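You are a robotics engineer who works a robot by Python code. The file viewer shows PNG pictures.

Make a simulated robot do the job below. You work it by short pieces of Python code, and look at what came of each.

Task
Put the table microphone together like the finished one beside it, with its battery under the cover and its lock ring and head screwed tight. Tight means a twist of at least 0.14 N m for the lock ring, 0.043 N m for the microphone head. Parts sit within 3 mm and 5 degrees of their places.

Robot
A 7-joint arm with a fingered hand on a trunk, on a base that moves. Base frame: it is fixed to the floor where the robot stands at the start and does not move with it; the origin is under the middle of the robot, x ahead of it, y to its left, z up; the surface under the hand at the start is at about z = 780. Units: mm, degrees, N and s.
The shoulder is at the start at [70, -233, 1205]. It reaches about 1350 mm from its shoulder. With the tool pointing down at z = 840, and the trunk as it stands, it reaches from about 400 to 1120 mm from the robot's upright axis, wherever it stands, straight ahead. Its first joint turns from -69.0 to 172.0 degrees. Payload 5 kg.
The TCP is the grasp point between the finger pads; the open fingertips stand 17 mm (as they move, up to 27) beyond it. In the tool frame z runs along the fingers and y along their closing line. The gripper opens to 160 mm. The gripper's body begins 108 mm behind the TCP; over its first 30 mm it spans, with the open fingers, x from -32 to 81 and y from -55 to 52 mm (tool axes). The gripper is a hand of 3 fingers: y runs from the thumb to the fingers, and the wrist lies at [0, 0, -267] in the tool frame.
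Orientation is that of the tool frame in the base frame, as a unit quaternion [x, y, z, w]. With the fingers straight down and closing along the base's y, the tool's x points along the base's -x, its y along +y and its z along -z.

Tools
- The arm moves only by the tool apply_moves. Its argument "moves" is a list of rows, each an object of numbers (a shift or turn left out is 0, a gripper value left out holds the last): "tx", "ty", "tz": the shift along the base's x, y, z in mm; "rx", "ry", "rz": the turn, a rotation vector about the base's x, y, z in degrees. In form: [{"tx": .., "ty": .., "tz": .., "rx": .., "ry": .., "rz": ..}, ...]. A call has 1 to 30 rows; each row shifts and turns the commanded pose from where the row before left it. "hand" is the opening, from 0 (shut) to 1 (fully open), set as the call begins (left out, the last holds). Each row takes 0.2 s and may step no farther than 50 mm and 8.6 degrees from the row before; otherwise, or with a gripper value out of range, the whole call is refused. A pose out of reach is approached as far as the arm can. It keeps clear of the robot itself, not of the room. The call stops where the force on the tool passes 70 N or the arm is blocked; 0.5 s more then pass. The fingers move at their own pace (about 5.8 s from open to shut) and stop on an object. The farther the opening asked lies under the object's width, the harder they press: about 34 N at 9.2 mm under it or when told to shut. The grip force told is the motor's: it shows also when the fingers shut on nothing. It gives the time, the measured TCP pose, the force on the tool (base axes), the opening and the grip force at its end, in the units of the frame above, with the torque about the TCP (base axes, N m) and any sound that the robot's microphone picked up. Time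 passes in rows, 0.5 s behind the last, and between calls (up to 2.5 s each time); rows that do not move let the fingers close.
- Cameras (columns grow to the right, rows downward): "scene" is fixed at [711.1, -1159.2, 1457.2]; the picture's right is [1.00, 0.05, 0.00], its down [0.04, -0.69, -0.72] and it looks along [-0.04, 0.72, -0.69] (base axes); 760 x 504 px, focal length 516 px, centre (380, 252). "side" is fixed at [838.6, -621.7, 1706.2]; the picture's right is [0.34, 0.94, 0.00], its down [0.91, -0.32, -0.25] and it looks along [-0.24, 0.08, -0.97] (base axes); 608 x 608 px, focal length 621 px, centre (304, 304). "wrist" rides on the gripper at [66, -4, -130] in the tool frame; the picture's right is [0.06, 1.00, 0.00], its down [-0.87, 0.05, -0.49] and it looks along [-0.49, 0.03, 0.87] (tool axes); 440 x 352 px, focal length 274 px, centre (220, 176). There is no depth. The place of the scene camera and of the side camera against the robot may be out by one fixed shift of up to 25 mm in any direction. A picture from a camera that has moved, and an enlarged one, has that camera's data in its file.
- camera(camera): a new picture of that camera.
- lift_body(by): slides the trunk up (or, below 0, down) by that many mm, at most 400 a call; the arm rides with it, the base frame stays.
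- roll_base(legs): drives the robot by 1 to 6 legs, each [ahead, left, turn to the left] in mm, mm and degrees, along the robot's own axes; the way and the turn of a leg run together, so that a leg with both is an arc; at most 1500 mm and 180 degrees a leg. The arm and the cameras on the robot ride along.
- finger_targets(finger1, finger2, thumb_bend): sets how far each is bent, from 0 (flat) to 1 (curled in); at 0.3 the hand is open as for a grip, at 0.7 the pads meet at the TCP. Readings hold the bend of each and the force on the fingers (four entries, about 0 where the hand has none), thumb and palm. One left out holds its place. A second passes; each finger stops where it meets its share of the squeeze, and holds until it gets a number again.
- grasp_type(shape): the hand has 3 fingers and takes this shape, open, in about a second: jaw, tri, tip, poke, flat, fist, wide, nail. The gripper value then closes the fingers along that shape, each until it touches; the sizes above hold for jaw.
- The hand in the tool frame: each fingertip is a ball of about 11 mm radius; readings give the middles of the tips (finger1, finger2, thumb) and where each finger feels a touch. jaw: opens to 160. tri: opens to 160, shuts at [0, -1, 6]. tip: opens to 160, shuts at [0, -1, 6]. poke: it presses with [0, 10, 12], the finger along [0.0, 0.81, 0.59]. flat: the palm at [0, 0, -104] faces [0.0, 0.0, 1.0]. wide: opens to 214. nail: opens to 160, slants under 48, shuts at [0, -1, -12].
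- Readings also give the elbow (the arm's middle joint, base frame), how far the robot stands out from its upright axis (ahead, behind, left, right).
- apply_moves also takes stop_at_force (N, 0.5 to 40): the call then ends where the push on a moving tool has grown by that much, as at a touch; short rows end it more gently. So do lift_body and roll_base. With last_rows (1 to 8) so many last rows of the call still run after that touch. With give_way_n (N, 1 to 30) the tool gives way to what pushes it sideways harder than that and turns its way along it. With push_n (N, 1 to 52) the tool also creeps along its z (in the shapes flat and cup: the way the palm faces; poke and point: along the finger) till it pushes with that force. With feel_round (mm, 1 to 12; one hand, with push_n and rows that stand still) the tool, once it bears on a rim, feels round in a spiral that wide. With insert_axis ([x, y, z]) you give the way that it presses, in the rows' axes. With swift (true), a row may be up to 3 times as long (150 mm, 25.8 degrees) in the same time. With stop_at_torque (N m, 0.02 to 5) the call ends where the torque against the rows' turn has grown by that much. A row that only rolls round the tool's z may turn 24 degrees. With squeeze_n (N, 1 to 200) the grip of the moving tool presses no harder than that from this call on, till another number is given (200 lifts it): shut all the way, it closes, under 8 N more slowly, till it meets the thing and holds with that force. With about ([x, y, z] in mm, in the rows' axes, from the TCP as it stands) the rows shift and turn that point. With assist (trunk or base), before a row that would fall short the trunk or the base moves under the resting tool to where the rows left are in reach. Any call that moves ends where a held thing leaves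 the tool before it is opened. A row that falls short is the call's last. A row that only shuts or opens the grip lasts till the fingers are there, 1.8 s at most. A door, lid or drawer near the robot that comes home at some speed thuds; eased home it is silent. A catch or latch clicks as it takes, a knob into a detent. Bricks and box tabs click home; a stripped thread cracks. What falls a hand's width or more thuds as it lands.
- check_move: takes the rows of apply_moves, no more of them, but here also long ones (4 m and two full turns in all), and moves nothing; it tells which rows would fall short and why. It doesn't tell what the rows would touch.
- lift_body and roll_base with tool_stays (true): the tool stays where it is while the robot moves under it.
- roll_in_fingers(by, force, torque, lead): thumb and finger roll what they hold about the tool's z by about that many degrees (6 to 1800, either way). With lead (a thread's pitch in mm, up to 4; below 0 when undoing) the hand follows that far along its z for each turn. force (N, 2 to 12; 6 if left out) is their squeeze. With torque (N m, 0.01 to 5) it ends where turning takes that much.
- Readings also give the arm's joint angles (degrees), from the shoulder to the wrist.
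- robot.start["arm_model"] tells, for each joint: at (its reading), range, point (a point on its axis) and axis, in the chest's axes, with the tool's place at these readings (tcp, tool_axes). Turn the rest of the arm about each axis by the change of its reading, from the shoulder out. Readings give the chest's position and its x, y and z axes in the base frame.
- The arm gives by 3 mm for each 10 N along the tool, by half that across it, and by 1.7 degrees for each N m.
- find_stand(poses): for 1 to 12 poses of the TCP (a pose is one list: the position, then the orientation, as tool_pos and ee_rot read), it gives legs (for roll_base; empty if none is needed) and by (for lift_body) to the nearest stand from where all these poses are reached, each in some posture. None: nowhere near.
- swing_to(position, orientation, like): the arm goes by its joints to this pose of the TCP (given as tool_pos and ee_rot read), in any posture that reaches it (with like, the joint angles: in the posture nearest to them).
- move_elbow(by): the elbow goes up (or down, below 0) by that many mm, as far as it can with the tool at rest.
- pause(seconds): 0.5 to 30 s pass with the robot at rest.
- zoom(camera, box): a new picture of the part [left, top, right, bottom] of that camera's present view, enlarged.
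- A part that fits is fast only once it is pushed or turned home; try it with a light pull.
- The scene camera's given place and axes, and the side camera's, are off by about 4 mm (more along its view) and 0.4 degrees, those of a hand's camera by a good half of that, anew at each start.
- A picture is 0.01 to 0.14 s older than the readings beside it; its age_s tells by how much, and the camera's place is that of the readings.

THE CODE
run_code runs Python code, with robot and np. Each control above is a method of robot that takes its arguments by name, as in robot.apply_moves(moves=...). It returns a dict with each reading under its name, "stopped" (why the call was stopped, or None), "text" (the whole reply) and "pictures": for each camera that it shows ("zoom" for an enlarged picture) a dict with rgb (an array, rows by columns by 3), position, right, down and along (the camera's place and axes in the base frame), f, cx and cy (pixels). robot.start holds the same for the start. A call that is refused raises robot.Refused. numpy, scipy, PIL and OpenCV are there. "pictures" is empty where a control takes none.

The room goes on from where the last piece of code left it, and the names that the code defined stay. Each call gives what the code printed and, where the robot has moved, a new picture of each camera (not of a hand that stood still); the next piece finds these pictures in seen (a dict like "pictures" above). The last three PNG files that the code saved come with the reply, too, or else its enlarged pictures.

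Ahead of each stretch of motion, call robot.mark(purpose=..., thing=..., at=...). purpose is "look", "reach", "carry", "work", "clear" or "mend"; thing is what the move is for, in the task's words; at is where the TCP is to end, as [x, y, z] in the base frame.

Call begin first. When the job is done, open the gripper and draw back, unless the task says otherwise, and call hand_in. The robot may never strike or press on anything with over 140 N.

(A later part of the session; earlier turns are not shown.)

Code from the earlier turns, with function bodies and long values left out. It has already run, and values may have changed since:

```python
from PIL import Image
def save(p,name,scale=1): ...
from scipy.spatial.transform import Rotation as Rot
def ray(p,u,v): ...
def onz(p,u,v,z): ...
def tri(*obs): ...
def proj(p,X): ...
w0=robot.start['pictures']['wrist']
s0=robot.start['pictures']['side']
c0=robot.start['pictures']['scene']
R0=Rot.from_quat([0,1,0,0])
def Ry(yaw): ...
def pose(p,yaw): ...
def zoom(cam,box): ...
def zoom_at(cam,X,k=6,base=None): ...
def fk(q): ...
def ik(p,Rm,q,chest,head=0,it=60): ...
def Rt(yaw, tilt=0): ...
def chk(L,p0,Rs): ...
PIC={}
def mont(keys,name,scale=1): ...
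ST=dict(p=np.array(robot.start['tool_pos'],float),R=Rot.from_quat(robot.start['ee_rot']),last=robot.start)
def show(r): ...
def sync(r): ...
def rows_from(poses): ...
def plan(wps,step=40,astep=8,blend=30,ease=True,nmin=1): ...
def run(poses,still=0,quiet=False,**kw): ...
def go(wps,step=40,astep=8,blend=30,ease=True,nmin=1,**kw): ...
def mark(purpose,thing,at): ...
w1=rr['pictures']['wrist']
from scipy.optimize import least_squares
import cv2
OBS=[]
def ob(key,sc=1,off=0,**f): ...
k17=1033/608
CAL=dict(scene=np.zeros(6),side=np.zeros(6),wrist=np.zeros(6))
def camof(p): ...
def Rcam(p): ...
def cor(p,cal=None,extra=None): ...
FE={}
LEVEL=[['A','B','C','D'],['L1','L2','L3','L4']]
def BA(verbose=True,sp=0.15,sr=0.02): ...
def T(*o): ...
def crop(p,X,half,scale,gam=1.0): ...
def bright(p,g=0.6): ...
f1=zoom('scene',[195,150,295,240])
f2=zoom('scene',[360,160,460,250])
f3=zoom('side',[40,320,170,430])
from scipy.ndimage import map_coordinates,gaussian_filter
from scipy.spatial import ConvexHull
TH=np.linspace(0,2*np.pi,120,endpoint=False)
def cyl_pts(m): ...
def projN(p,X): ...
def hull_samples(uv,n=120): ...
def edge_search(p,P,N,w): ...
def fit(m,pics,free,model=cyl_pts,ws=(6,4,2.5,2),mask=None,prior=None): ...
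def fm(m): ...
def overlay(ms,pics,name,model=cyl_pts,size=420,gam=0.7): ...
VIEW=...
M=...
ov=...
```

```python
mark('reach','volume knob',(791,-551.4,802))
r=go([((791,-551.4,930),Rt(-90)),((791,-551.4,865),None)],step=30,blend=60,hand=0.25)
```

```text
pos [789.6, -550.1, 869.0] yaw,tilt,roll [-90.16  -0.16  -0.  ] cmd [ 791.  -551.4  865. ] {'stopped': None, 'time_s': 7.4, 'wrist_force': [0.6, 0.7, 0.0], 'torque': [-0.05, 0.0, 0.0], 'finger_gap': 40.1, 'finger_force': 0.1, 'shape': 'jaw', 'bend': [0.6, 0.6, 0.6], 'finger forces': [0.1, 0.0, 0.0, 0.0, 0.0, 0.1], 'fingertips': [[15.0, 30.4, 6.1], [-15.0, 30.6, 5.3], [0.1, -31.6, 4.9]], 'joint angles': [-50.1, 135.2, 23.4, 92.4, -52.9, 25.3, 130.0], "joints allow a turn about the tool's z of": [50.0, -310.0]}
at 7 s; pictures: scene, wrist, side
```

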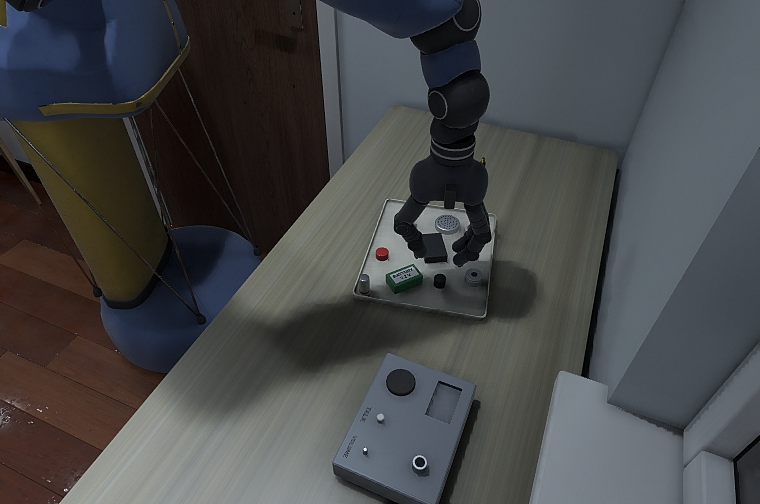

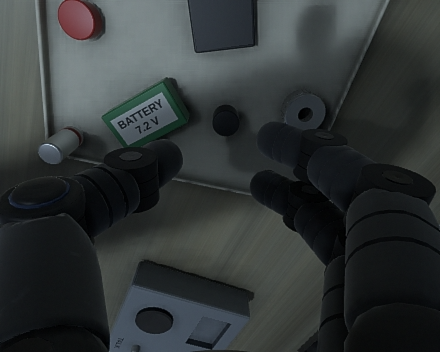

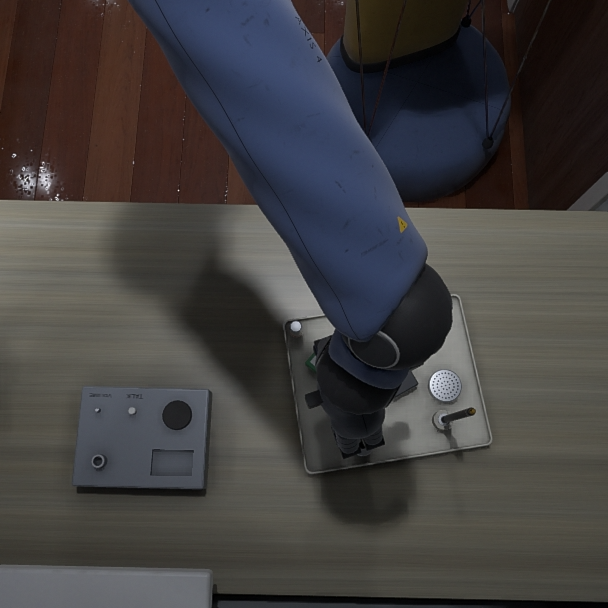

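```python
w2=seen['wrist']
# nominal mount from the start reading
Rs=Rot.from_quat(robot.start['ee_rot']).as_matrix()
print(Rs.T@Rcam(w0),Rs.T@(w0['position']-robot.start['tool_pos']))
a_=np.arctan2(4,66);b_=np.arcsin(0.4896)
al=np.array([-np.sin(b_)*np.cos(a_),np.sin(b_)*np.sin(a_),np.cos(b_)]);ri=np.array([np.sin(a_),np.cos(a_),0]);MNT=np.array([ri,np.cross(al,ri),al]).T
Rs=Rcam(w0)@MNT.T;MP=Rs.T@(w0['position']-robot.start['tool_pos']);print(MP,Rot.from_matrix(Rs).as_quat().round(4).tolist())
def toolpose(w=None):
    if w is None: w=robot.camera(camera='wrist')['pictures']['wrist']
    R=Rcam(w)@MNT.T;return w['position']-R@MP,Rot.from_matrix(R)
def ytr(R):
    e=(R*R0.inv()).as_euler('ZYX',degrees=True);return np.array([e[0],-e[1],e[2]])
for w in (w1,w2): p,R=toolpose(w);print(p,ytr(R))
PIC['w2_batt']=zoom('wrist',[95,70,195,150]);PIC['w2_knob']=zoom('wrist',[200,70,335,178]);PIC['w2_red']=zoom('wrist',[35,0,135,80]);PIC['w2_head']=zoom('wrist',[15,105,115,185]);PIC['w2_pock']=zoom('wrist',[125,264,235,352])
mont([bright(PIC[k]) for k in ['w2_batt','w2_knob']],'a.png',1.8);mont([bright(PIC[k]) for k in ['w2_red','w2_head']],'b.png',1.8);mont([bright(PIC['w2_pock'])],'c.png',1.8)
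```

```text
[[ 0.06 -0.87 -0.49]
 [ 1.    0.05  0.03]
 [ 0.   -0.49  0.87]] [  66.11   -3.77 -130.5 ]
[  66.11   -3.8  -130.5 ] [-0.0008, 1.0, -0.0, -0.0]
[ 649.06 -758.6  1106.9 ] [-90.05   0.08   0.05]
[ 789.21 -550.63  867.82] [-89.97   0.1   -0.02]
at 7 s; pictures: a.png, b.png, c.png
```

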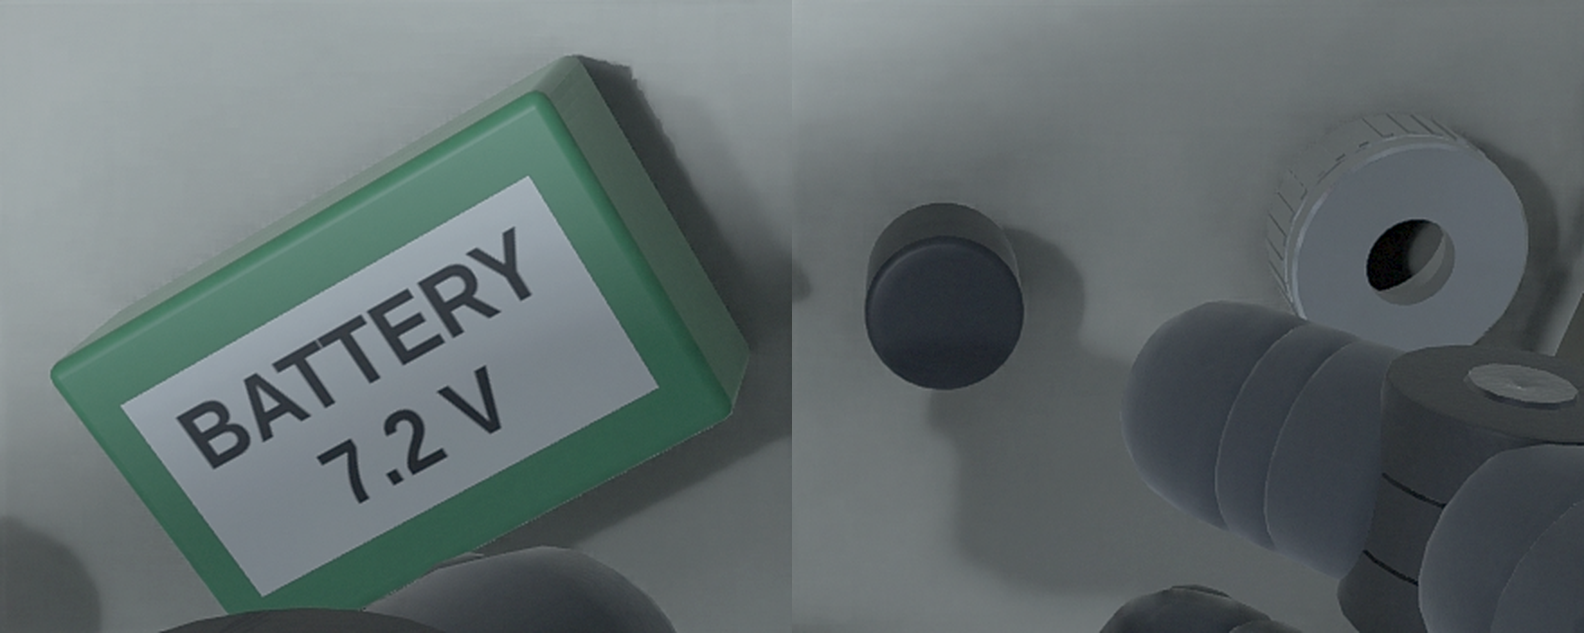

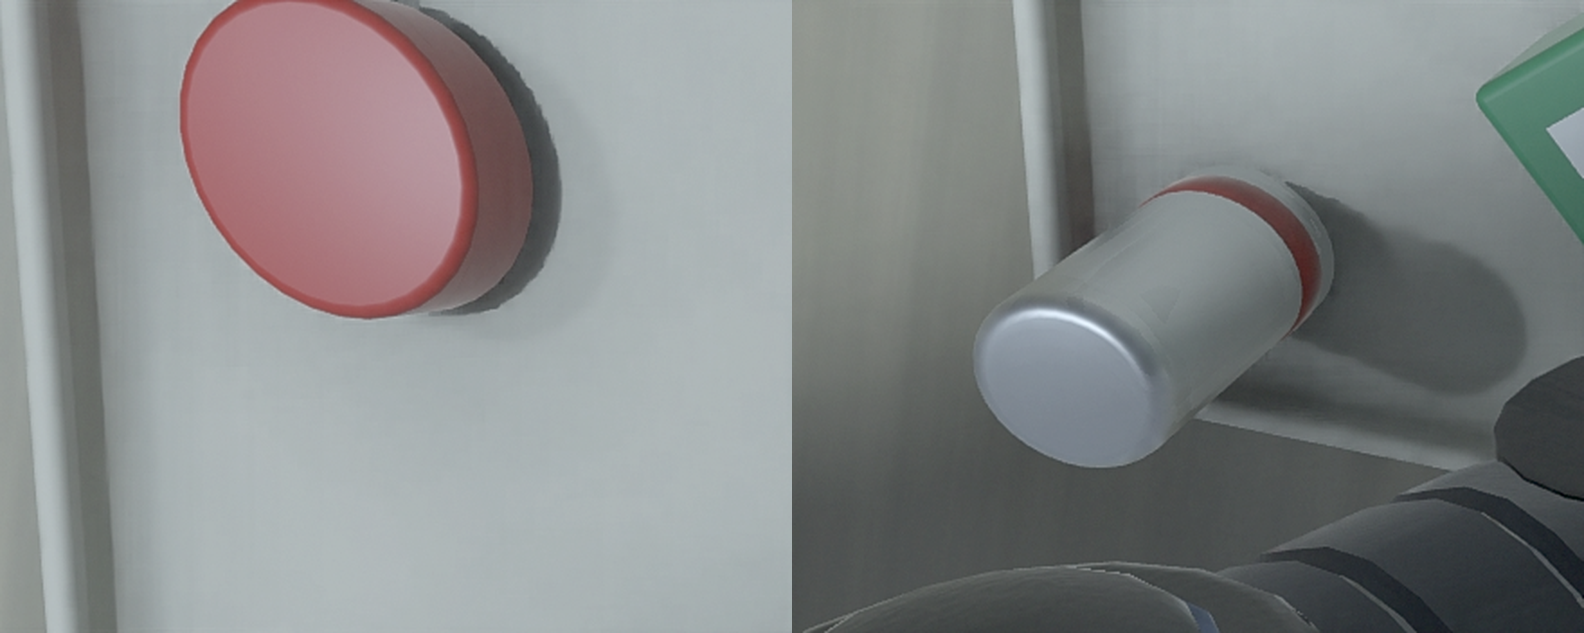

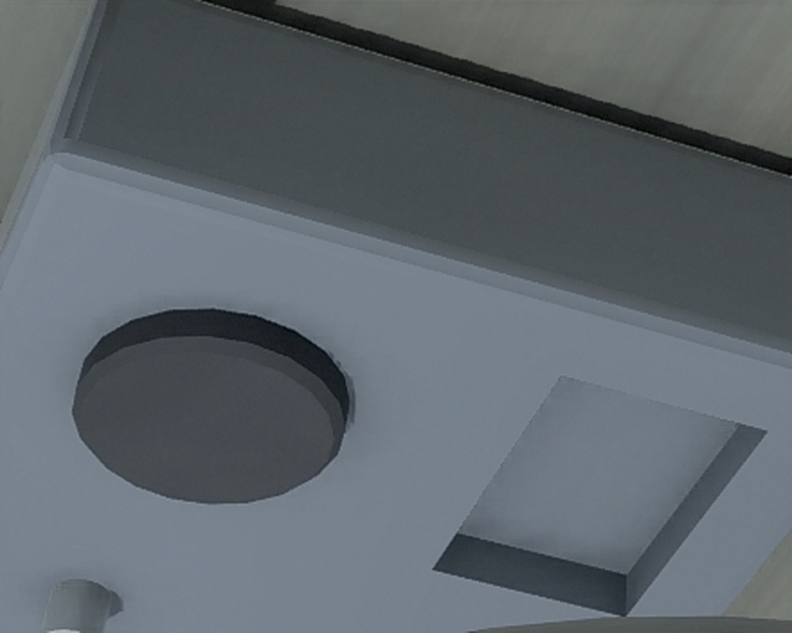

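```python
ob('w2_batt',sc=1.8,L1=(120.5,405.5),L2=(529,176),L3=(659.5,388),L4=(262.5,597.5))
ob('w2_knob',sc=1.8,off=792,ring=(1410,263.5))
ob('w2_pock',sc=1.8,A=(432,570.5),B=(561.5,375.5),C=(768,431),D=(627,616))
BA()
for k in M:
    M[k]['z']+=FE['L1'][2]-803.46;M[k]['x']+=FE['L2'][0]-747.05;M[k]['y']+=FE['L2'][1]+529.52
    M[k]=fit(M[k],VIEW[k],['x','y','z','r','h']);print(k,fm(M[k]))
print(fm(fit(M['knob'],VIEW['knob']+['w2_knob'],['x','y','z','r','h'])));print(fm(fit(M['red'],VIEW['red']+['w2_red'],['x','y','z','r','h'])))
def draw(p,X,col=(0,255,0),rad=1):
    q=dict(p);im=q['rgb'].copy()
    for a in projN(q,np.atleast_2d(X)):
        if abs(a).max()<5000: cv2.circle(im,(int((a[0]-.5)*16),int((a[1]-.5)*16)),int(rad*16),col,-1,cv2.LINE_AA,4)
    q['rgb']=im;return q
def ball(p,c,r,n=50):
    d=c-p['position'];L=np.linalg.norm(d);d/=L;e1=np.cross(d,[1,0,0]);e1/=np.linalg.norm(e1);e2=np.cross(d,e1);t=np.linspace(0,2*np.pi,n,endpoint=False)
    return c+r/np.sqrt(1-(r/L)**2)*(np.outer(np.cos(t),e1)+np.outer(np.sin(t),e2))
tp,tR=toolpose(w2);tips=tR.apply(np.array(r['fingertips']))+tp
PIC['w2_tips']=zoom('wrist',[135,100,300,232]);PIC['sc2_tips']=zoom_at('scene',tp)
o=[]
for k in('w2_tips','sc2_tips'):
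    q=bright(cor(k))
    for c,rr_ in zip(tips,(10.6,10.6,12)): q=draw(q,ball(q,c,rr_),rad=.7)
    o.append(q)
mont(o[:1],'a.png',2.5);mont(o[1:],'b.png',1.8)
```

```text
rms px 0.43647763391215455 {'scene': array([ 9.36, 10.23,  9.03, -0.08,  0.22, -0.18]), 'side': array([ 2.74, 14.63, 14.17, -0.16, -0.3 , -0.55]), 'wrist': array([ 0.12, -1.1 , -2.97, -0.12,  0.01, -0.06])} sd wrist [0.68 1.33 2.4  0.07 0.09 0.06] shift [ 10.2   -0.62 -14.17]
  big ('w0_batt', 'L4', 135.0, 175.0) [ 0.25 -2.12]
[[-0.01 -0.    0.1   0.   -0.01  0.01]
 [-0.02  0.02 -0.1   0.01  0.01 -0.  ]
 [ 0.02 -0.02 -0.   -0.   -0.   -0.  ]]
A [ 764.51 -815.58  815.7 ] +- [0.25 0.26 2.72]
B [ 784.18 -762.53  815.68] +- [0.27 0.29 2.72]
C [ 816.61 -774.43  815.67] +- [0.28 0.31 2.72]
D [ 797.02 -827.52  815.68] +- [0.27 0.28 2.72]
L1 [ 707.41 -552.27  801.88] +- [0.41 0.39 2.69]
L2 [ 746.72 -528.49  801.89] +- [0.45 0.41 2.69]
L3 [ 758.2  -547.25  801.89] +- [0.43 0.4  2.69]
L4 [ 718.87 -571.1   801.9 ] +- [0.4  0.38 2.69]
grille [ 813.36 -397.42  793.33] +- [0.62 0.69 2.75]
ring [ 852.96 -539.22  798.93] +- [0.48 0.45 2.7 ]
socket [ 756.92 -885.91  829.8 ] +- [0.27 0.27 2.73]
talk [ 706.42 -826.63  824.27] +- [0.25 0.24 2.73]
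vol [ 689.74 -871.49  825.17] +- [0.26 0.25 2.73]
knob {'x': 794.11, 'y': -550.34, 'z': 781.77, 'r': 10.42, 'h': 17.01, 'f': 1, 'inl': 0.99, 'med': 0.23}
red {'x': 691.63, 'y': -487.48, 'z': 781.52, 'r': 11.92, 'h': 12.85, 'f': 1, 'inl': 0.99, 'med': 0.22}
head {'x': 665.93, 'y': -574.5, 'z': 781.09, 'r': 8.99, 'h': 36.24, 'f': 2, 'inl': 0.95, 'med': 0.24}
ring {'x': 853.0, 'y': -539.46, 'z': 781.25, 'r': 14.55, 'h': 18.18, 'f': 0.5, 'inl': 0.93, 'med': 0.33}
grille {'x': 813.43, 'y': -397.52, 'z': 782.14, 'r': 23.85, 'h': 11.17, 'f': 2, 'inl': 0.91, 'med': 0.2}
blue {'x': 731.88, 'y': -402.41, 'z': 781.78, 'r': 15.94, 'h': 36.62, 'f': 9.08, 'inl': 1.0, 'med': 0.2}
{'x': 794.09, 'y': -550.2, 'z': 781.54, 'r': 10.4, 'h': 16.99, 'f': 1, 'inl': 0.99, 'med': 0.25}
{'x': 691.53, 'y': -487.37, 'z': 781.44, 'r': 11.9, 'h': 13.06, 'f': 1, 'inl': 0.94, 'med': 0.26}
at 7 s; pictures: a.png, b.png
```

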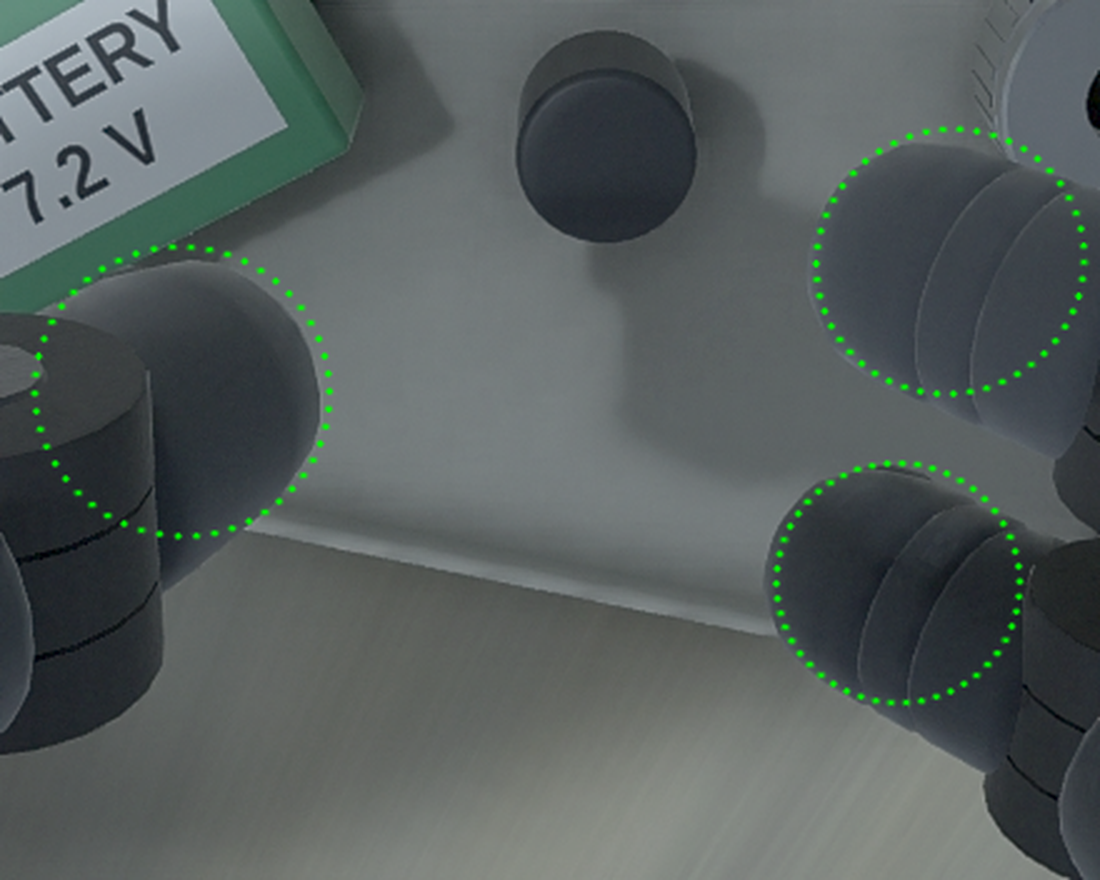

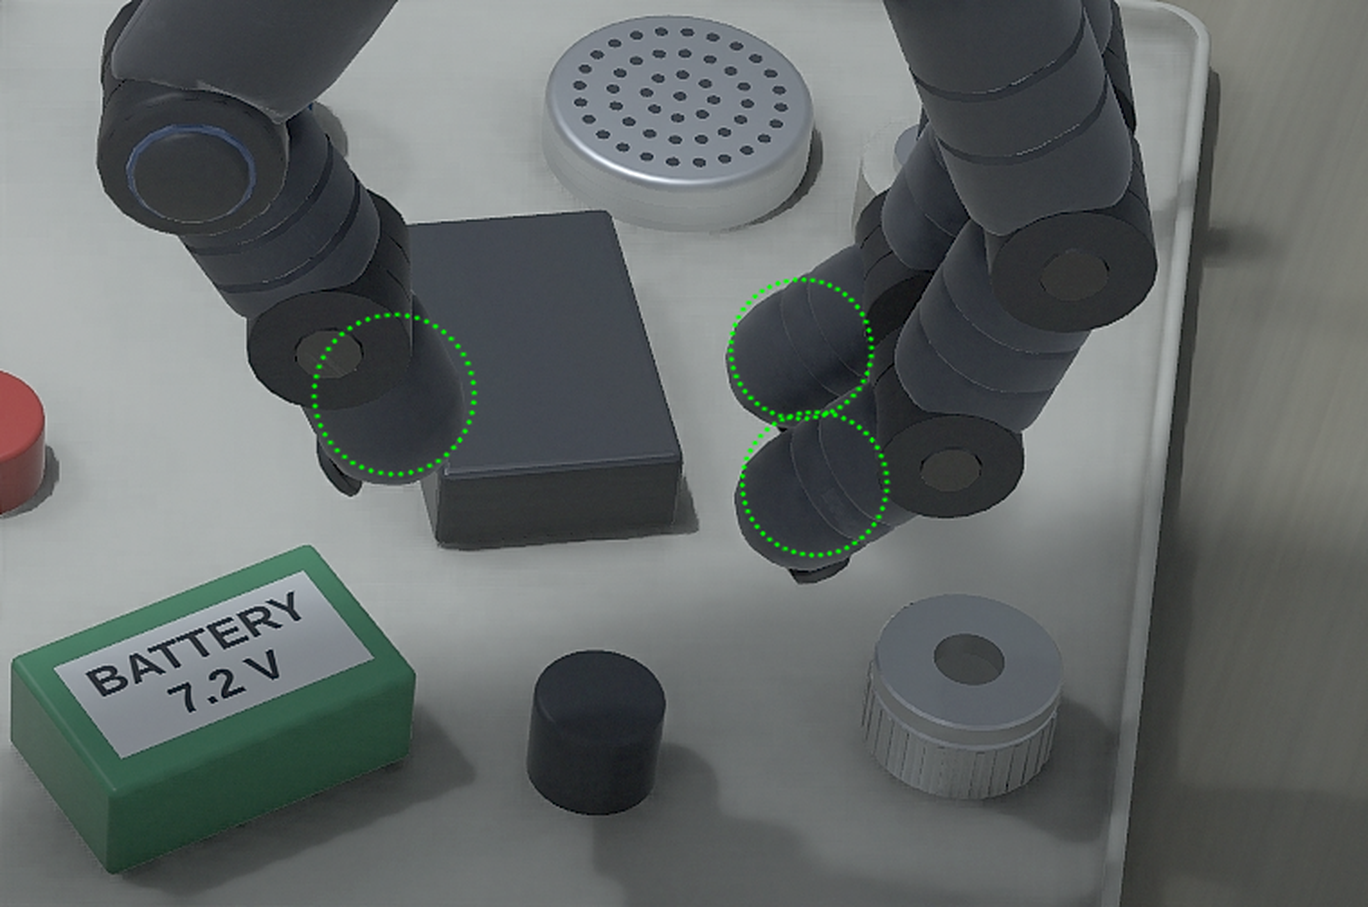

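```python
def on_toolx(p,u,v,x,tp,tR):
    o,d=ray(p,u,v);o=tR.inv().apply(o-tp);d=tR.inv().apply(d);return o+d*(x-o[0])/d[0]
q=cor('sc2_tips')
for n,u,v,x in [('f2 dip',950,468,-26),('f2 pip',1074,276,-27),('th dip',329,353,-12.5),('th pip',191,174,-14),('th nail',355,494,0),('f2 nail',808,582,-20)]:
    print(n,on_toolx(q,u/1.8,v/1.8,x,tp,tR))
def box_pts(m):
    R=Rot.from_rotvec([-m.get('ay',0),m.get('ax',0),0],degrees=True)*Rot.from_euler('z',m['a'],degrees=True);f=m.get('f',1)
    S=np.array([[np.cos(e)*np.cos(t),np.cos(e)*np.sin(t),np.sin(e)] for e in np.radians([-90,-45,0,45,90]) for t in np.radians(np.arange(0,360,45))])
    C=np.array([[sx*(m['l']/2-f),sy*(m['w']/2-f),z] for sx in(-1,1) for sy in(-1,1) for z in(f,m['h']-f)])
    return R.apply((C[:,None]+f*S[None]).reshape(-1,3))+[m['x'],m['y'],m['z']]
Lc=np.mean([FE[k] for k in('L1','L2','L3','L4')],0)
BX=dict(batt=dict(x=Lc[0],y=Lc[1],z=781.7,l=56,w=34,h=20,a=31.2,f=1.5),cover=dict(x=784.5,y=-468,z=781.7,l=63,w=41,h=16,a=99,f=1.2))
BV=dict(batt=['sd_a','sc_a'],cover=['sd_c','sc_c'])
ov=[]
for k in BX:
    BX[k]=fit(BX[k],BV[k],['x','y','z','l','w','h','a'],model=box_pts,ws=(6,4,3,2));print(k,fm(BX[k]));ov+=overlay(BX[k],BV[k],None,model=box_pts,size=380)
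mont(ov,'a.png');mont([bright(PIC['sd_e']),bright(PIC['sc_e'])],'b.png',1.15)
```

```text
f2 dip [-26.    47.82  -9.72]
f2 pip [-27.    59.93 -48.99]
th dip [-12.5  -42.39 -14.94]
th pip [-14.   -63.81 -50.1 ]
th nail [  0.   -36.31  26.15]
f2 nail [-20.   31.1  21. ]
batt {'x': 732.83, 'y': -549.85, 'z': 781.55, 'l': 55.89, 'w': 33.93, 'h': 20.08, 'a': 31.1, 'f': 1.5, 'inl': 1.0, 'med': 0.06}
cover {'x': 784.48, 'y': -468.6, 'z': 781.1, 'l': 63.54, 'w': 40.24, 'h': 17.57, 'a': 100.68, 'f': 1.2, 'inl': 0.94, 'med': 0.31}
at 7 s; pictures: a.png, b.png
```

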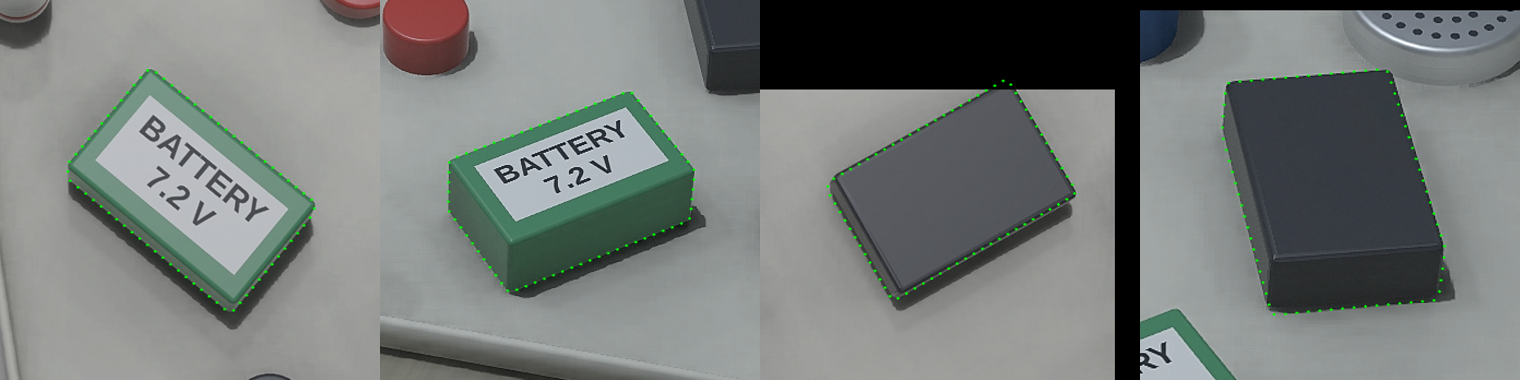

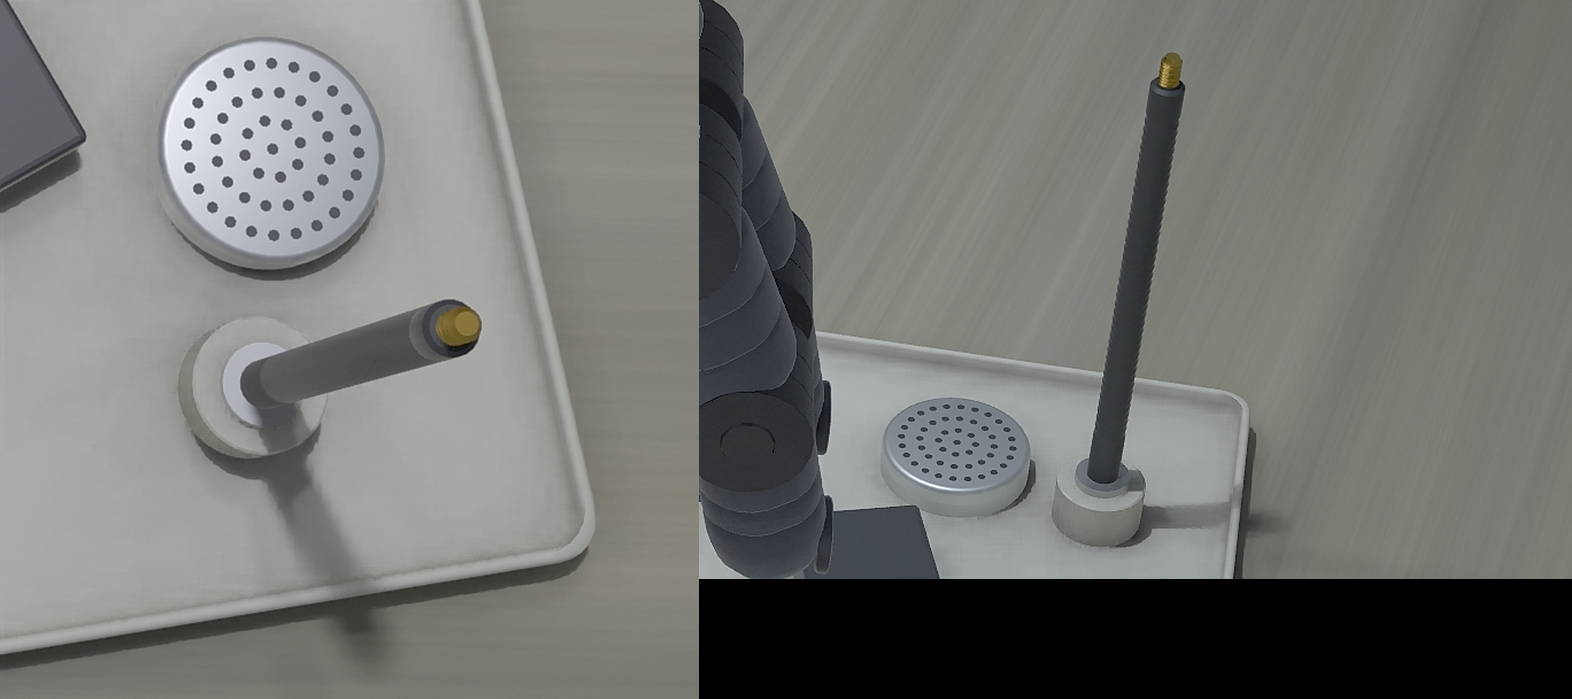

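```python
print('stem top',T(('sd_e',466.5,325,1.15),('sc_e',1172.5-699,58,1.15)),'flange',T(('sd_e',263,384,1.15),('sc_e',1102-699,474,1.15)))
def hand_sph(g):
    S=[]
    def seg(a,b,n=5):
        for t in np.linspace(0,1,n): S.append(np.array(a)*(1-t)+np.array(b)*t)
    for x in(-15,15):
        a=[x,g/2+10.5,6,11];b=[x,g/2+28,-9,13];c=[x,50+g/4,-49,14];d=[x,40,-105,14];seg(a,b);seg(b,c);seg(c,d)
    a=[0,-g/2-11.6,5,12];b=[0,-g/2-22.5,-15,14];c=[0,-54-g/4,-50,16];d=[0,-40,-105,16];seg(a,b);seg(b,c);seg(c,d)
    for y in(-25,0,25): seg([0,y,-138,35],[0,y,-175,35],3)
    seg([0,0,-190,40],[0,0,-267,45]);seg([35,-4,-130,18],[70,-4,-135,20])
    return np.array(S)
def d_cyl(X,m):
    dr=np.hypot(X[:,0]-m['x'],X[:,1]-m['y'])-m['r'];dz=X[:,2]-m['z']-m['h'];return np.hypot(np.maximum(dr,0),np.maximum(dz,0))
def d_box(X,m):
    a=np.radians(m['a']);d=X[:,:2]-[m['x'],m['y']];u=abs(d@[np.cos(a),np.sin(a)])-m['l']/2;v=abs(d@[-np.sin(a),np.cos(a)])-m['w']/2;w=X[:,2]-m['z']-m['h']
    return np.linalg.norm(np.maximum(np.c_[u,v,w],0),axis=1)
ALL=dict(M);ALL.update(BX);ALL['stem']=dict(x=858.5,y=-420,z=781.6,r=5,h=177);ALL['holder']=dict(x=858.5,y=-420,z=781.6,r=14,h=16)
def clear(p,R,g,skip):
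    S=hand_sph(g);X=R.apply(S[:,:3])+p
    return min((round(float(((d_box if 'l' in m else d_cyl)(X,m)-S[:,3]).min())),k) for k,m in ALL.items() if k not in skip)
gone=[]
for k,g in[('knob',30),('red',32),('batt',48),('stem',25),('cover',54),('grille',58)]:
    gone.append(k);m=ALL[k]
    ys=range(-120,61,15) if 'l' not in m else [m['a']-180,m['a']]
    print(k,[(round(y),)+clear(np.array([m['x'],m['y'],799.6 if k!='stem' else 900])-Rt(y).apply([0,3,0]),Rt(y),g,gone) for y in ys])
```

```text
stem top (array([ 857.65, -418.54,  955.9 ]), [0.49, 0.49]) flange (array([ 857.29, -419.48,  801.51]), [0.14, 0.14])
knob [(-120, -5, 'batt'), (-105, -11, 'batt'), (-90, -12, 'batt'), (-75, -7, 'batt'), (-60, -4, 'ring'), (-45, -2, 'ring'), (-30, 1, 'cover'), (-15, 0, 'cover'), (0, 0, 'cover'), (15, 1, 'cover'), (30, -2, 'batt'), (45, -10, 'batt'), (60, -12, 'batt')]
red [(-120, 3, 'batt'), (-105, 6, 'batt'), (-90, 12, 'batt'), (-75, 20, 'batt'), (-60, 20, 'cover'), (-45, 16, 'blue'), (-30, 19, 'blue'), (-15, 17, 'blue'), (0, 12, 'batt'), (15, 8, 'batt'), (30, 7, 'batt'), (45, 8, 'batt'), (60, 11, 'batt')]
batt [(-149, 47, 'cover'), (31, 32, 'cover')]
stem [(-120, 86, 'holder'), (-105, 86, 'holder'), (-90, 86, 'holder'), (-75, 86, 'holder'), (-60, 86, 'holder'), (-45, 86, 'holder'), (-30, 86, 'holder'), (-15, 86, 'holder'), (0, 86, 'holder'), (15, 86, 'holder'), (30, 86, 'holder'), (45, 86, 'holder'), (60, 86, 'holder')]
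cover [(-79, 11, 'holder'), (101, 21, 'holder')]
grille [(-120, -10, 'holder'), (-105, -12, 'holder'), (-90, -12, 'holder'), (-75, -7, 'holder'), (-60, 3, 'holder'), (-45, 14, 'holder'), (-30, 24, 'holder'), (-15, 33, 'holder'), (0, 24, 'holder'), (15, 13, 'holder'), (30, 2, 'holder'), (45, -10, 'holder'), (60, -12, 'holder')]
at 7 s; pictures: none, as the robot has not moved
```

```python
def syncm():
    p,R=toolpose();ST['p']=p;ST['R']=R;return p,R
def where():
    p,R=toolpose();print('settled',p,ytr(R));return p,R
syncm()
Rg=Rt(-30);g=np.array([M['knob']['x'],M['knob']['y'],0])-Rg.apply([0,3,0])
mark('reach','volume knob',g+[0,0,802])
r=go([(g+[0,0,822],Rg)],step=30,hand=27/160)
tp,tR=where()
PIC['w3']=robot.camera(camera='wrist')['pictures']['wrist']
```

```text
pos [793.7, -551.8, 822.5] yaw,tilt,roll [-30.13   0.08   0.14] cmd [ 792.61 -552.93  822.  ] {'stopped': None, 'time_s': 9.6, 'wrist_force': [-0.2, 0.6, -0.1], 'torque': [-0.02, 0.01, -0.02], 'finger_gap': 26.6, 'finger_force': 0.1, 'shape': 'jaw', 'bend': [0.64, 0.63, 0.64], 'finger forces': [0.1, 0.1, 0.0, 0.1, 0.1, 0.1], 'fingertips': [[14.1, 24.1, 6.3], [-15.0, 23.8, 5.6], [0.1, -24.8, 5.2]], 'joint angles': [-51.9, 139.4, 16.0, 92.0, -42.1, 26.1, 74.3], "joints allow a turn about the tool's z of": [110.0, -250.0]}
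settled [ 792.79 -552.31  821.02] [-29.99   0.1    0.13]
at 10 s; pictures: scene, wrist, side
```

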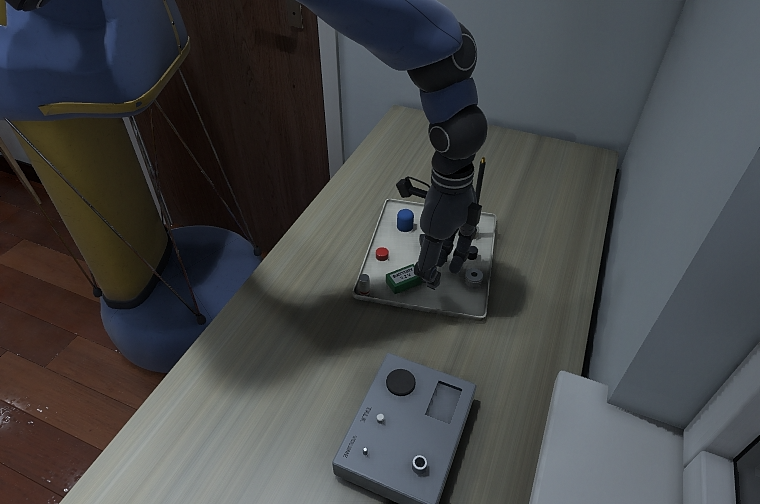

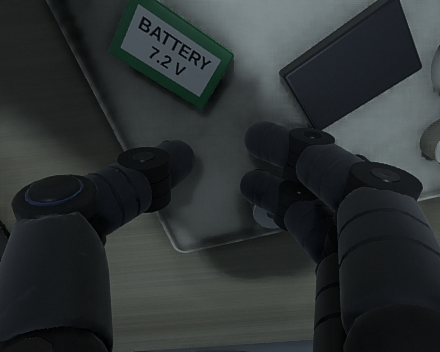

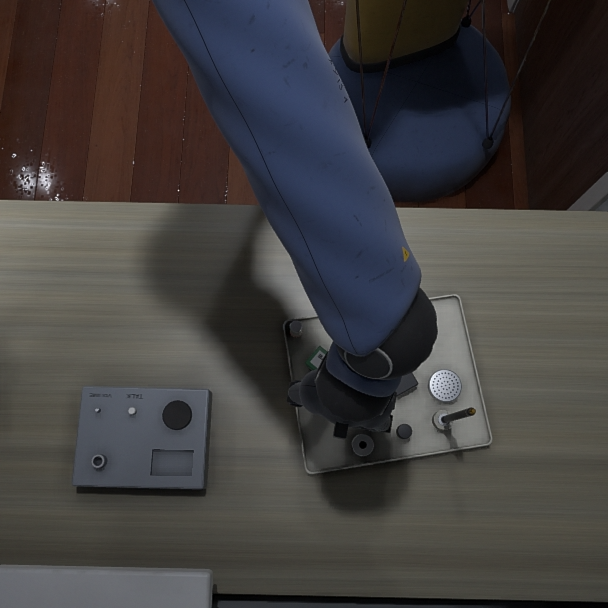

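```python
print(r['text'])
kp=onz(cor(seen['side']),404,431,798.7);print(kp)
PIC['sd_k']=zoom_at('side',kp-[12,-6,-10]);PIC['sc_k']=zoom_at('scene',kp-[12,-6,-5])
w3=seen['wrist']
PIC['w3_batt']=zoom('wrist',[110,0,235,100])
mont([bright(PIC['sd_k']),bright(PIC['sc_k'])],'a.png',1.1);mont([bright(PIC['w3_batt'])],'b.png',1.8)
```

```text
time_s: 9.6
tool_pos: [793.7, -551.8, 822.5]
ee_rot: [0.26, 0.966, 0.001, 0.001]
wrist_force: [-0.2, 0.6, -0.1]
torque: [-0.02, 0.01, -0.02]
finger_gap: 26.6
finger_force: 0.1
shape: jaw
bend: [0.64, 0.63, 0.64]
finger forces: [0.1, 0.1, 0.0, 0.1, 0.1, 0.1]
fingertips: [[14.1, 24.1, 6.3], [-15.0, 23.8, 5.6], [0.1, -24.8, 5.2]]
joint angles: [-51.9, 139.4, 16.0, 92.0, -42.1, 26.1, 74.3]
elbow: [434.5, -592.2, 1444.7]
joints allow a turn about the tool's z of: [110.0, -250.0]
trunk travel left (down, up): [-595.0, 345.0]
robot x, y, heading: [0.0, -2.3, -0.0]
stands out: [855.0, 280.0, 280.0, 692.0]
chest position: [5.6, -5.8, 1205.7]
chest axes: [[1.0, -0.0001, -0.0045], [0.0001, 1.0, 0.005], [0.0045, -0.005, 1.0]]
[ 853.75 -478.18  798.7 ]
at 10 s; pictures: a.png, b.png
```

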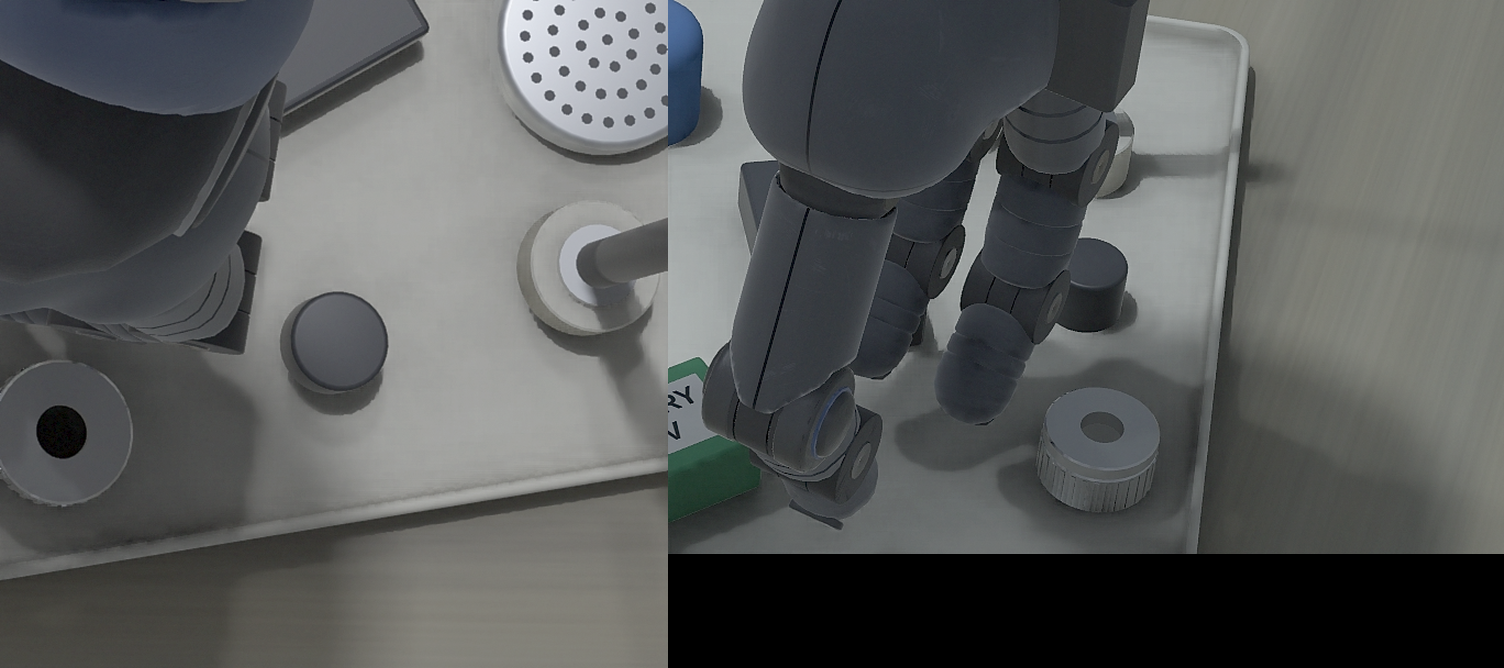

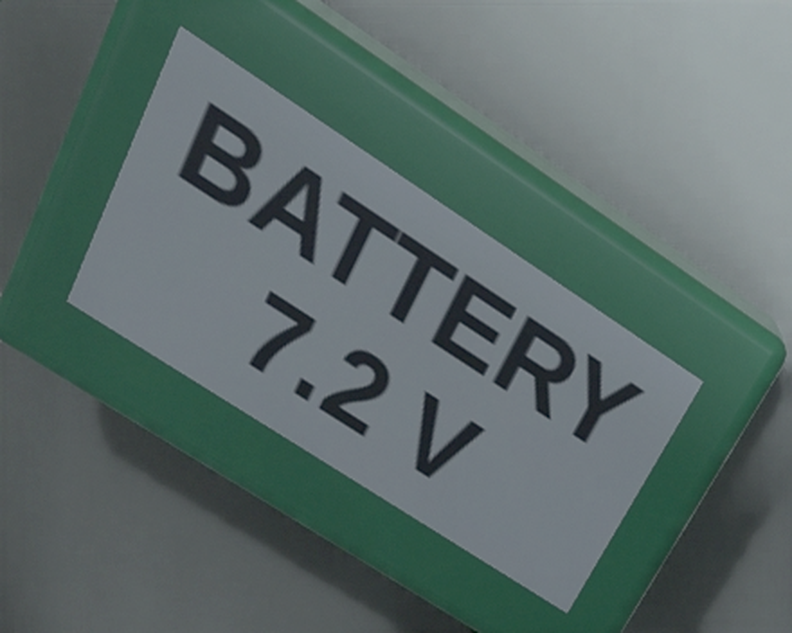

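```python
for n,uv in dict(L1=(180,26.5),L2=(703,381.5),L3=(567.5,613.5),L4=(66.5,301)).items(): print(n,onz(cor('w3_batt'),uv[0]/1.8,uv[1]/1.8,FE[n][2])-FE[n])
ob('w3_batt',sc=1.8,L1=(180,26.5),L2=(703,381.5),L3=(567.5,613.5),L4=(66.5,301))
BA(False);print(FE['L1'],FE['vol'])
M['knob'].update(x=853.7,y=-478.2);VIEW['knob']=['sd_k']
M['knob']=fit(M['knob'],['sd_k'],['x','y']);print(fm(M['knob']));print(fm(fit(M['ring'],['sc_k'],['x','y'])))
ALL['knob']=M['knob']
ra,rb=onz(cor('sd_k'),0,572/1.1,788),onz(cor('sd_k'),660/1.1,464/1.1,788);print(ra,rb,onz(cor('sc_k'),(1240-668)/1.1,80/1.1,788),onz(cor('sc_k'),(1194-668)/1.1,540/1.1,788))
a=np.degrees(np.arctan2(*(rb-ra)[1::-1]));ALL['rim']=dict(x=(ra[0]+rb[0])/2,y=(ra[1]+rb[1])/2,z=781.6,l=260,w=3,h=7,a=a)
m=ALL['knob']
for gone in(['knob'],['knob','stem'],['knob','stem','cover']):
    print([(y,)+clear(np.array([m['x'],m['y'],799.6])-Rt(y).apply([0,3,0]),Rt(y),27,gone) for y in range(-120,121,15)])
m=ALL['batt'];print(clear(np.array([m['x'],m['y'],801]),Rt(31),48,['batt']))
```

```text
L1 [ 0.8  -0.25  0.  ]
L2 [ 0.56 -0.2   0.  ]
L3 [ 0.5  -0.13  0.  ]
L4 [ 0.65 -0.1   0.  ]
rms px 0.4338308638815182 {'scene': array([ 8.75,  9.46,  8.31, -0.11,  0.28, -0.18]), 'side': array([ 2.54, 13.71, 12.94, -0.23, -0.26, -0.51]), 'wrist': array([ 0.71, -1.36, -3.65, -0.16, -0.05, -0.03])} sd wrist [0.32 1.38 2.45 0.05 0.05 0.05] shift [  9.57  -0.63 -13.05]
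  big ('w0_batt', 'L4', 135.0, 175.0) [ 0.3  -2.27]
[ 707.79 -551.92  801.92] [ 689.79 -871.47  825.4 ]
{'x': 855.08, 'y': -476.5, 'z': 781.77, 'r': 10.42, 'h': 17.01, 'f': 1, 'inl': 0.99, 'med': 0.23}
{'x': 853.73, 'y': -538.86, 'z': 781.25, 'r': 14.55, 'h': 18.18, 'f': 0.5, 'inl': 0.97, 'med': 0.71}
[ 876.4  -560.68  788.  ] [ 901.44 -419.43  788.  ] [ 907.59 -383.78  788.  ] [ 876.28 -567.01  788.  ]
[(-120, -6, 'stem'), (-105, -19, 'stem'), (-90, -13, 'stem'), (-75, -1, 'rim'), (-60, -1, 'rim'), (-45, 0, 'holder'), (-30, -9, 'stem'), (-15, -14, 'stem'), (0, -7, 'stem'), (15, -14, 'stem'), (30, -3, 'holder'), (45, 1, 'rim'), (60, -2, 'rim'), (75, -3, 'rim'), (90, -3, 'rim'), (105, -1, 'rim'), (120, -1, 'cover')]
[(-120, -1, 'rim'), (-105, 0, 'rim'), (-90, -1, 'rim'), (-75, -1, 'rim'), (-60, -1, 'rim'), (-45, 0, 'holder'), (-30, -3, 'holder'), (-15, -2, 'holder'), (0, 0, 'holder'), (15, -3, 'holder'), (30, -3, 'holder'), (45, 1, 'rim'), (60, -2, 'rim'), (75, -3, 'rim'), (90, -3, 'rim'), (105, -1, 'rim'), (120, -1, 'cover')]
[(-120, -1, 'rim'), (-105, 0, 'rim'), (-90, -1, 'rim'), (-75, -1, 'rim'), (-60, -1, 'rim'), (-45, 0, 'holder'), (-30, -3, 'holder'), (-15, -2, 'holder'), (0, 0, 'holder'), (15, -3, 'holder'), (30, -3, 'holder'), (45, 1, 'rim'), (60, -2, 'rim'), (75, -3, 'rim'), (90, -3, 'rim'), (105, -1, 'rim'), (120, 2, 'rim')]
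(8, 'red')
at 10 s; pictures: none, as the robot has not moved
```

```python
def zof(p,u,v,xy):
    o,d=ray(p,u,v);t=((np.array(xy[:2])-o[:2])@d[:2])/(d[:2]@d[:2]);return (o+t*d)[2]
print('pocket depth',FE['D'][2]-zof(cor('w2_pock'),627/1.8,574/1.8,FE['D']))
BX['batt']=fit(BX['batt'],BV['batt'],['x','y','z','a'],model=box_pts,ws=(4,3,2));m=BX['batt'];print(fm(m))
p,R=syncm();Rg=Rt(m['a']);g=np.array([m['x'],m['y'],0])
mark('reach','battery',g+[0,0,806])
r=go([(p+[-8,0,24],Rt(-20)),(g+[0,0,848],Rg),(g+[0,0,826],Rg)],step=25,blend=15,hand=46/160)
tp,tR=where()
```

```text
pocket depth 6.880985723114463
{'x': 733.2, 'y': -549.48, 'z': 781.58, 'l': 55.89, 'w': 33.93, 'h': 20.08, 'a': 31.4, 'f': 1.5, 'inl': 1.0, 'med': 0.15}
pos [732.1, -549.7, 826.4] yaw,tilt,roll [31.1   0.03  0.11] cmd [ 733.2  -549.48  826.  ] {'stopped': None, 'time_s': 12.1, 'wrist_force': [-0.5, -0.2, 0.2], 'torque': [-0.03, 0.01, 0.01], 'finger_gap': 45.8, 'finger_force': 0.0, 'shape': 'jaw', 'bend': [0.58, 0.59, 0.59], 'finger forces': [0.0, 0.0, 0.0, 0.1, 0.1, 0.0], 'fingertips': [[15.0, 33.9, 5.7], [-15.1, 33.2, 5.4], [0.4, -35.0, 5.0]], 'joint angles': [-46.3, 135.9, 13.2, 100.8, -43.2, 21.8, 14.0], "joints allow a turn about the tool's z of": [170.0, -190.0]}
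settled [ 733.02 -548.99  827.37] [31.18  0.05  0.14]
at 12 s; pictures: scene, wrist, side
```

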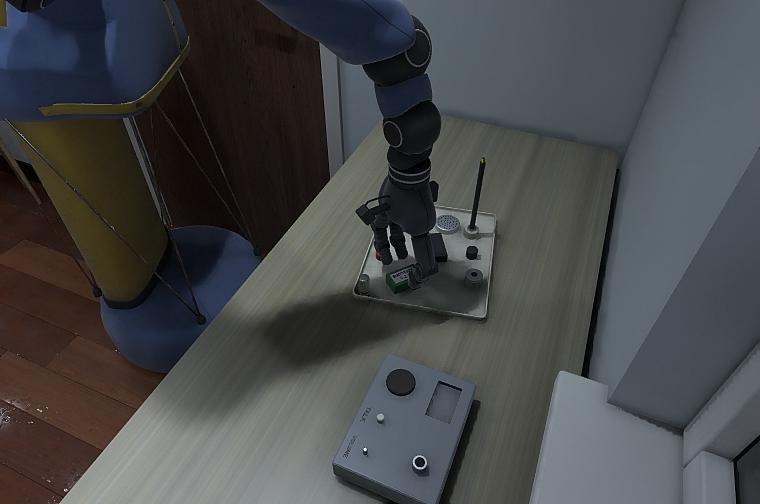

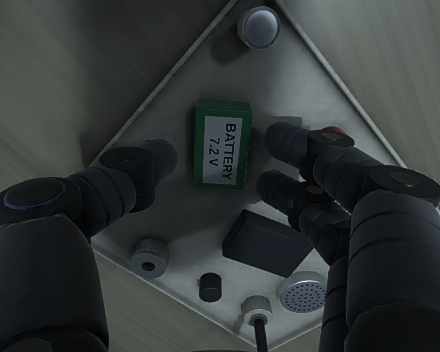

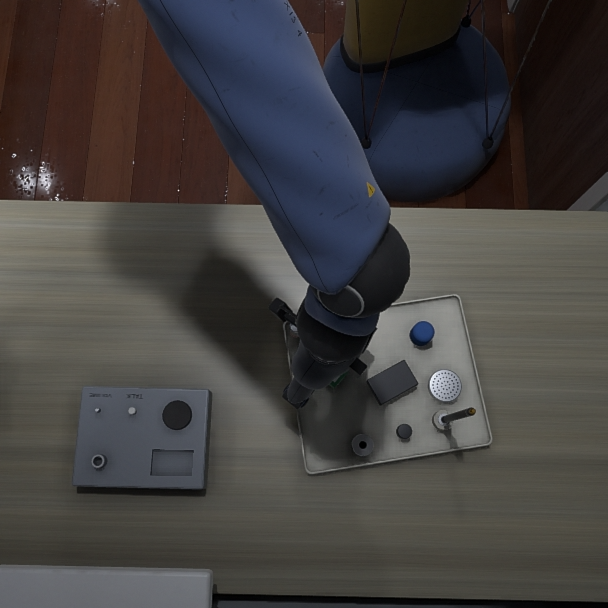

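```python
def quad_fit(p,C,ws=(6,3,2)):
    C=np.array(C,float)
    for w in ws:
        Ls=[]
        for i in range(4):
            a,b=C[i],C[(i+1)%4];t=np.linspace(.06,.94,50)[:,None];d=(b-a)/np.linalg.norm(b-a);n=np.array([d[1],-d[0]])
            E,wt=edge_search(p,a+t*(b-a),np.tile(n,(50,1)),w);E=E[wt>0]
            vx,vy,x0,y0=cv2.fitLine(E.astype(np.float32),cv2.DIST_WELSCH,1.0,.01,.01).ravel();Ls.append(np.array([vy,-vx,vx*y0-vy*x0]))
        C=np.array([(lambda h:h[:2]/h[2])(np.cross(Ls[i-1],Ls[i])) for i in range(4)])
    return C
def wz(X,k=3,w=None):
    if w is None: w=robot.camera(camera='wrist')['pictures']['wrist']
    return zoom_at('wrist',X,k=k,base=cor(w))
def fz(cam,X,k=6): return zoom_at(cam,X,k=k,base=cor(robot.start['pictures'][cam]))
LN=['L1','L2','L3','L4']
PIC['w4_batt']=wz(np.mean([FE[n] for n in LN],0),3.3);PIC['w4_ring']=wz(FE['ring'],5);PIC['w4_gr']=wz(FE['grille'],5)
C=quad_fit(PIC['w4_batt'],projN(cor('w4_batt'),np.array([FE[n] for n in LN])));print(C,C-projN(cor('w4_batt'),np.array([FE[n] for n in LN])))
ob('w4_batt',**dict(zip(LN,C)))
mont([bright(PIC[k]) for k in('w4_batt','w4_ring','w4_gr')],'a.png',1.2)
```

```text
Traceback (most recent call last):
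  File "code25", line 18, in <module>
    C=quad_fit(PIC['w4_batt'],projN(cor('w4_batt'),np.array([FE[n] for n in LN])));print(C,C-projN(cor('w4_batt'),np.array([FE[n] for n in LN])))
  File "code25", line 9, in quad_fit
    vx,vy,x0,y0=cv2.fitLine(E.astype(np.float32),cv2.DIST_WELSCH,1.0,.01,.01).ravel();Ls.append(np.array([vy,-vx,vx*y0-vy*x0]))
                ~~~~~~~~~~~^^^^^^^^^^^^^^^^^^^^^^^^^^^^^^^^^^^^^^^^^^^^^^^^^^
cv2.error: OpenCV(4.12.0) /io/opencv/modules/imgproc/src/linefit.cpp:50: error: (-215:Assertion failed) count > 0 in function 'fitLine2D_wods'
at 12 s; pictures: 069_zoom.png, 071_zoom.png, 073_zoom.png
```

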